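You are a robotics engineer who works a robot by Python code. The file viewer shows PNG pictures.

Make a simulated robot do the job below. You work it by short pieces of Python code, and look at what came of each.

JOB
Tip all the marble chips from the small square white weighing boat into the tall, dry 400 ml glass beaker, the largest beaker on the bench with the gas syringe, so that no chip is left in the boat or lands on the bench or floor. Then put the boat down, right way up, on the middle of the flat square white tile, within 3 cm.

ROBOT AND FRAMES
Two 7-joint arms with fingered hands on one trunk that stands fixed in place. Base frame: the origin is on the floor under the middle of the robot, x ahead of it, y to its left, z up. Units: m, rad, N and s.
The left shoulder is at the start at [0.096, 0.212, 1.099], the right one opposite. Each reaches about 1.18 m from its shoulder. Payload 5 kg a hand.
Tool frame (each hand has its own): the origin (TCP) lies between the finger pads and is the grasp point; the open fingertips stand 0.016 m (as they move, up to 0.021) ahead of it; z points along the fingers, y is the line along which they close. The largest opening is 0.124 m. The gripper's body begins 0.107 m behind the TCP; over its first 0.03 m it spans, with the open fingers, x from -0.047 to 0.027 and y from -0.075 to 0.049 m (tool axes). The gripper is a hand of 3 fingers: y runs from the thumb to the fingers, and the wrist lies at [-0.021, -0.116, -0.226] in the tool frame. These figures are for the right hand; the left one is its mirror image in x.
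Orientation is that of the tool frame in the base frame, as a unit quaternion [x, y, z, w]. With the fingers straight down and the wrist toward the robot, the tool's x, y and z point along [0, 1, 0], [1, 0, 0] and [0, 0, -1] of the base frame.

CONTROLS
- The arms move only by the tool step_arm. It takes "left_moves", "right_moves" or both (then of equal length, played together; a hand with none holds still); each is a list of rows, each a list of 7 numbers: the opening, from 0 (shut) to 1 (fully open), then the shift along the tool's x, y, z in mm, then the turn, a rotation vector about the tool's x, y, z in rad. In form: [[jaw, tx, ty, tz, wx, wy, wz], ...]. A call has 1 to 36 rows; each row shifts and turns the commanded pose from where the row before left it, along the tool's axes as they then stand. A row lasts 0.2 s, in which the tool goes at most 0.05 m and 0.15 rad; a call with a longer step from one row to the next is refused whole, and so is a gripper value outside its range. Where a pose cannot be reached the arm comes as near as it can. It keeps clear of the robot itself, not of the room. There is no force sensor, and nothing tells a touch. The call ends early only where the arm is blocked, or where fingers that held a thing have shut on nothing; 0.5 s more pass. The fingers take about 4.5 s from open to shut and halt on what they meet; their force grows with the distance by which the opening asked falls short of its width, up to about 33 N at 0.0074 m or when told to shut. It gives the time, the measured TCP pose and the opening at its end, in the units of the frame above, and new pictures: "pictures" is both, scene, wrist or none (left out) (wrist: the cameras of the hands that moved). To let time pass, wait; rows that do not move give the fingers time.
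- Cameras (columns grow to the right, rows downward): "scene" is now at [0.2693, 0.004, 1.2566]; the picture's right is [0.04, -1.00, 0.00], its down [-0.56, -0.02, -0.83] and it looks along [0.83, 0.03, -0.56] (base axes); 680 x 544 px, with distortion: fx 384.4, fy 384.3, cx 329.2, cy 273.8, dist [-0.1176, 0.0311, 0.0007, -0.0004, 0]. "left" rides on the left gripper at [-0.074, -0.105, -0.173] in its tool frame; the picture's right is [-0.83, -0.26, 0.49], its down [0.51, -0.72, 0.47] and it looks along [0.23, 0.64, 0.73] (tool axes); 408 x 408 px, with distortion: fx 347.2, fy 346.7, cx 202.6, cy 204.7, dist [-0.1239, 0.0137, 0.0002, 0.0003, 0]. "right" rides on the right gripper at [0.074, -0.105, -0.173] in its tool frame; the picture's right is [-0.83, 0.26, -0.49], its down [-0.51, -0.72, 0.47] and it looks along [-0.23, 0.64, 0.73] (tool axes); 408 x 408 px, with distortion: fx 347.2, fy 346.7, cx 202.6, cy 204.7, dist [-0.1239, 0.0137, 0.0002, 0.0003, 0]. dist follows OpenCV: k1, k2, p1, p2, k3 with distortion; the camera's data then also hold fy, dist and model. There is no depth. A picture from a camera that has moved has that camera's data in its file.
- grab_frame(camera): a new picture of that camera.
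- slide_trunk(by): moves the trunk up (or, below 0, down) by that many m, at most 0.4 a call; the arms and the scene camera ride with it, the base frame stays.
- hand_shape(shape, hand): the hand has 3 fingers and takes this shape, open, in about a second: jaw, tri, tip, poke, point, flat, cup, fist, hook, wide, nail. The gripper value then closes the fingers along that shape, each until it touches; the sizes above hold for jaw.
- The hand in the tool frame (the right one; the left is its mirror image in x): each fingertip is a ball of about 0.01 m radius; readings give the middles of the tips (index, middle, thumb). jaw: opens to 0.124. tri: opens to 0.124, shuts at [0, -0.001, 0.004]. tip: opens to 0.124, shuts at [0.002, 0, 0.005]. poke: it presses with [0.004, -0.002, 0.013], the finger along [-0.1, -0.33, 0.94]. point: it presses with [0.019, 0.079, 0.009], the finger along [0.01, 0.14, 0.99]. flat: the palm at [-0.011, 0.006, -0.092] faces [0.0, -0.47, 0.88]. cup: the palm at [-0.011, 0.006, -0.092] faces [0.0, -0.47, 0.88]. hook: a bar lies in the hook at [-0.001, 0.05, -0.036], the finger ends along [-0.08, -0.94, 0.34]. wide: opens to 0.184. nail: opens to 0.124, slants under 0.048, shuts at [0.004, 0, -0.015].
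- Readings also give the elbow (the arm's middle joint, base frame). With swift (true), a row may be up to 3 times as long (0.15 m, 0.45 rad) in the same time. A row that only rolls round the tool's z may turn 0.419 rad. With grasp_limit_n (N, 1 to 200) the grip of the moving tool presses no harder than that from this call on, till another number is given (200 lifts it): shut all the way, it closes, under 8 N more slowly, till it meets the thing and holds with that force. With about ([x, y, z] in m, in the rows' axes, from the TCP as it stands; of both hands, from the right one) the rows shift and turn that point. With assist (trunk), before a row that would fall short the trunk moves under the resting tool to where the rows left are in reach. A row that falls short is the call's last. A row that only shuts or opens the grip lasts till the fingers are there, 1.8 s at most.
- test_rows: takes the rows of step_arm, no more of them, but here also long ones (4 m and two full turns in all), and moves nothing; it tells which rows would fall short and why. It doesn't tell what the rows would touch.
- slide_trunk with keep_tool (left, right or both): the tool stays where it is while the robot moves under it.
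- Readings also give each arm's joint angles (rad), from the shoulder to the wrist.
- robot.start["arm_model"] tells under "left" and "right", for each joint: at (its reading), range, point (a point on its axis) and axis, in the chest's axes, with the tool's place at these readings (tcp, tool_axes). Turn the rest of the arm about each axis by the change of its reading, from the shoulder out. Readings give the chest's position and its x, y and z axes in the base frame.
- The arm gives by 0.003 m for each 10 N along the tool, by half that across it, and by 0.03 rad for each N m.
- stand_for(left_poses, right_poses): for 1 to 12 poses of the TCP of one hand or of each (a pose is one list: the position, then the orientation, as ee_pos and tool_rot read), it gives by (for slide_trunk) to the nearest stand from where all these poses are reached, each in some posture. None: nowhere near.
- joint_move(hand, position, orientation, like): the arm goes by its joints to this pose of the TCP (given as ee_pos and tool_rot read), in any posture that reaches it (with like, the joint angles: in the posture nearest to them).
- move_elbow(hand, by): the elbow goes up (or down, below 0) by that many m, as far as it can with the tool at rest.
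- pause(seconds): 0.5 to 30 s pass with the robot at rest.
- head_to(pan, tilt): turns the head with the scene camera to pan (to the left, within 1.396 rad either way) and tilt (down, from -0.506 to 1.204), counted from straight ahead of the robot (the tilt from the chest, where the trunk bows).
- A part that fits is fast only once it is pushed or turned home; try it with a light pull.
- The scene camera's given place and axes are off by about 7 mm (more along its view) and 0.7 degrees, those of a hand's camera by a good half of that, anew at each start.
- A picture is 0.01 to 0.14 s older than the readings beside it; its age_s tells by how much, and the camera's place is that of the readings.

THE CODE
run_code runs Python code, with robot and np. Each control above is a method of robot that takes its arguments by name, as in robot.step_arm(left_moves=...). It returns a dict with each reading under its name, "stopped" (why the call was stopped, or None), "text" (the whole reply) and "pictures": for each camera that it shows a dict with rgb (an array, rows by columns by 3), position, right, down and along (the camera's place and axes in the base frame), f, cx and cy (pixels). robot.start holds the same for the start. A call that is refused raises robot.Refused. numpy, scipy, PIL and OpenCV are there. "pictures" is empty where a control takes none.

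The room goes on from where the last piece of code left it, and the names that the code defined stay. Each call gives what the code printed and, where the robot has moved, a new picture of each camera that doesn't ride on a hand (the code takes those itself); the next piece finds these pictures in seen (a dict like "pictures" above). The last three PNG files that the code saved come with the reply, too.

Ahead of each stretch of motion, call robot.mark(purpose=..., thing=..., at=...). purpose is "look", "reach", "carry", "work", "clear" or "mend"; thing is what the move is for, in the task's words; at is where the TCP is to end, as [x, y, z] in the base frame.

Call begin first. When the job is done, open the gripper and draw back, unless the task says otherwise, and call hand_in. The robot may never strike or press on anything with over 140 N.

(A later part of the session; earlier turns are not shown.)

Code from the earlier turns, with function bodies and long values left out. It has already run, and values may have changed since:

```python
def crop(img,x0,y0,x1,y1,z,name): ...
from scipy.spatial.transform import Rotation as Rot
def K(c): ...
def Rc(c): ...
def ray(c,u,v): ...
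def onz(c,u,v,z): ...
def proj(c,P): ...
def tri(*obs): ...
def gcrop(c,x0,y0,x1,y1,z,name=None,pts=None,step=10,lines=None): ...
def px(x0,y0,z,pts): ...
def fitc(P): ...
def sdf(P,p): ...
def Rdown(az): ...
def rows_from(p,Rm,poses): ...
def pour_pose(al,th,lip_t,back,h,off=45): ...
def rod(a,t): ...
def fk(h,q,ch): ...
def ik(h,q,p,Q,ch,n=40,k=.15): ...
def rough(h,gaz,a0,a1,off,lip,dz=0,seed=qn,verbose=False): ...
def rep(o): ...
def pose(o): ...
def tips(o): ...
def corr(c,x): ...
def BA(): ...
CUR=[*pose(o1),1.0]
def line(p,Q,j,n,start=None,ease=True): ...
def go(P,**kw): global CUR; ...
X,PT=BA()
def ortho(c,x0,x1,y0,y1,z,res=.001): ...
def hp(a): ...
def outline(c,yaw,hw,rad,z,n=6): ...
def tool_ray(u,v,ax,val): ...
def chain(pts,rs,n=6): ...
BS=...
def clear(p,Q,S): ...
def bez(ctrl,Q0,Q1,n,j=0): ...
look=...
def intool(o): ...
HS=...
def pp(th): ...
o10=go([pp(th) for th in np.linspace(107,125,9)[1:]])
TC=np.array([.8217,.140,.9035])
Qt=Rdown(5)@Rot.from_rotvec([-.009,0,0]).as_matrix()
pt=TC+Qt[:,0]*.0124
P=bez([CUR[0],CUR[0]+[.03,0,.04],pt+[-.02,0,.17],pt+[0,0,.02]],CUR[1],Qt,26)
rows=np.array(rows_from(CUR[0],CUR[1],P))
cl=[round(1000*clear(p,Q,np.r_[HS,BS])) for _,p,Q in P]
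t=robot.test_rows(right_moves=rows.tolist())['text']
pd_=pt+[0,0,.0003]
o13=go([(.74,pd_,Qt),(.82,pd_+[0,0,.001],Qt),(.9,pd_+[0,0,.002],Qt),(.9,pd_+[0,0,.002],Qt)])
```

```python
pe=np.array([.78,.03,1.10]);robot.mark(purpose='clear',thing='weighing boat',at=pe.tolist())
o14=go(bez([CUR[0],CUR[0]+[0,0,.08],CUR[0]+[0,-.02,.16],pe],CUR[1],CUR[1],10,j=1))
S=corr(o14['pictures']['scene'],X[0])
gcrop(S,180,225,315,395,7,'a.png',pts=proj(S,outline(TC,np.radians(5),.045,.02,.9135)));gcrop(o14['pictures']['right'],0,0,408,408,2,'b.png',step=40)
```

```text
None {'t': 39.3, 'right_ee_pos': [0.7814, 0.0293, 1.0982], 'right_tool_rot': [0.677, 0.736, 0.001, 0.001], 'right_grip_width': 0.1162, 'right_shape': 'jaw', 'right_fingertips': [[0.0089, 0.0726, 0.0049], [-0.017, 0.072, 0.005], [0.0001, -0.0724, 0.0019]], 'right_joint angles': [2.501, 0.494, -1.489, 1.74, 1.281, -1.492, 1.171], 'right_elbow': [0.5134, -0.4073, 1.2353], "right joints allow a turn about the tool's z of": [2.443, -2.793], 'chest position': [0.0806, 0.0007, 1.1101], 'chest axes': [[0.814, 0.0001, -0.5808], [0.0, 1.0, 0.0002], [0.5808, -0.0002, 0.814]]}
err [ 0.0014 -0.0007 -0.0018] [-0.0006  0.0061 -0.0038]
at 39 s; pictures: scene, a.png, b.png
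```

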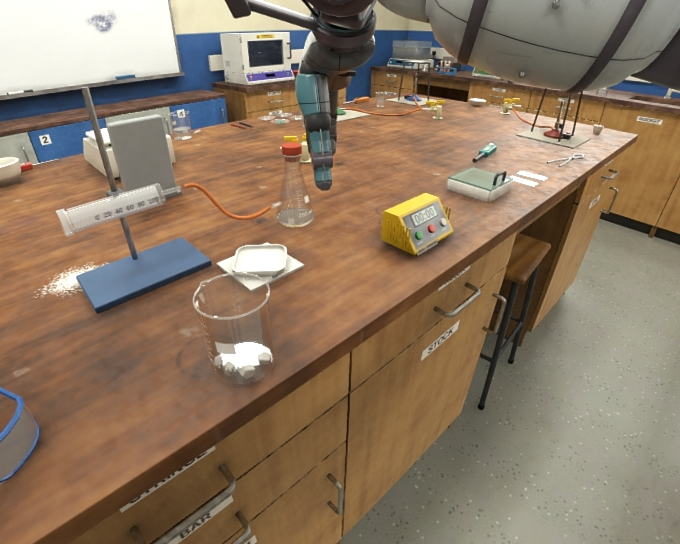

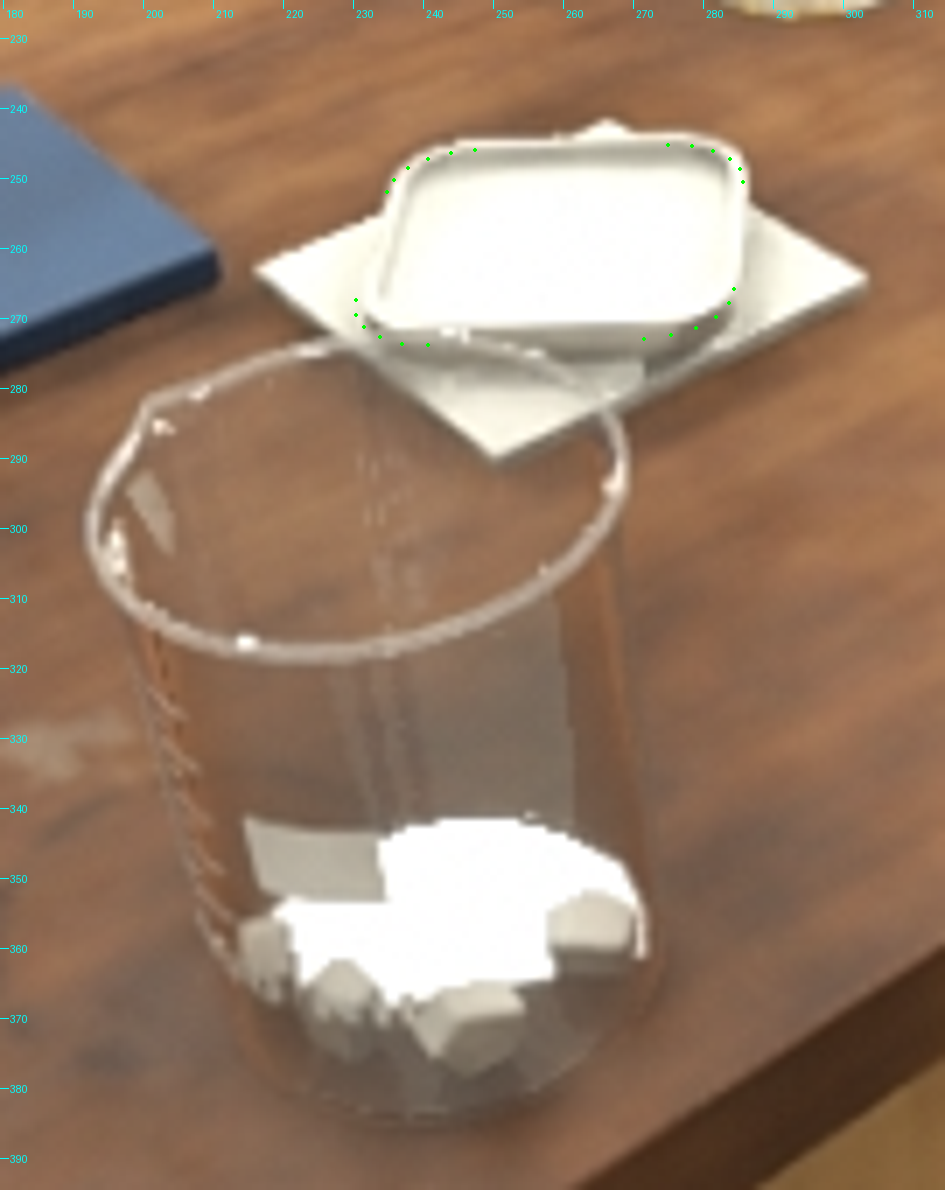

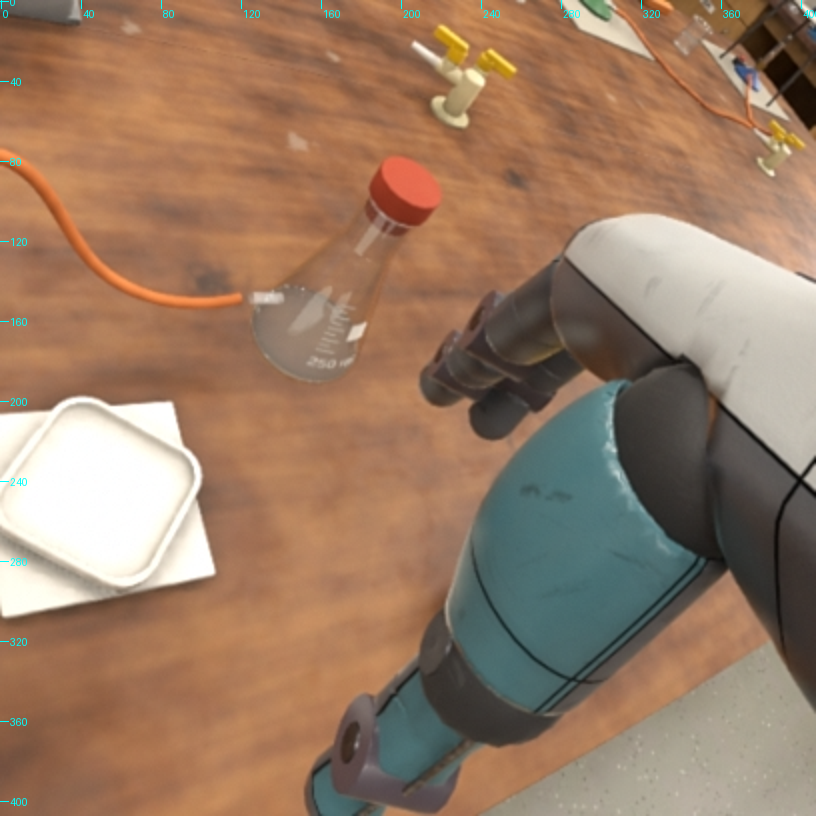

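Request:
hand_in()

```text
Handed in.
```

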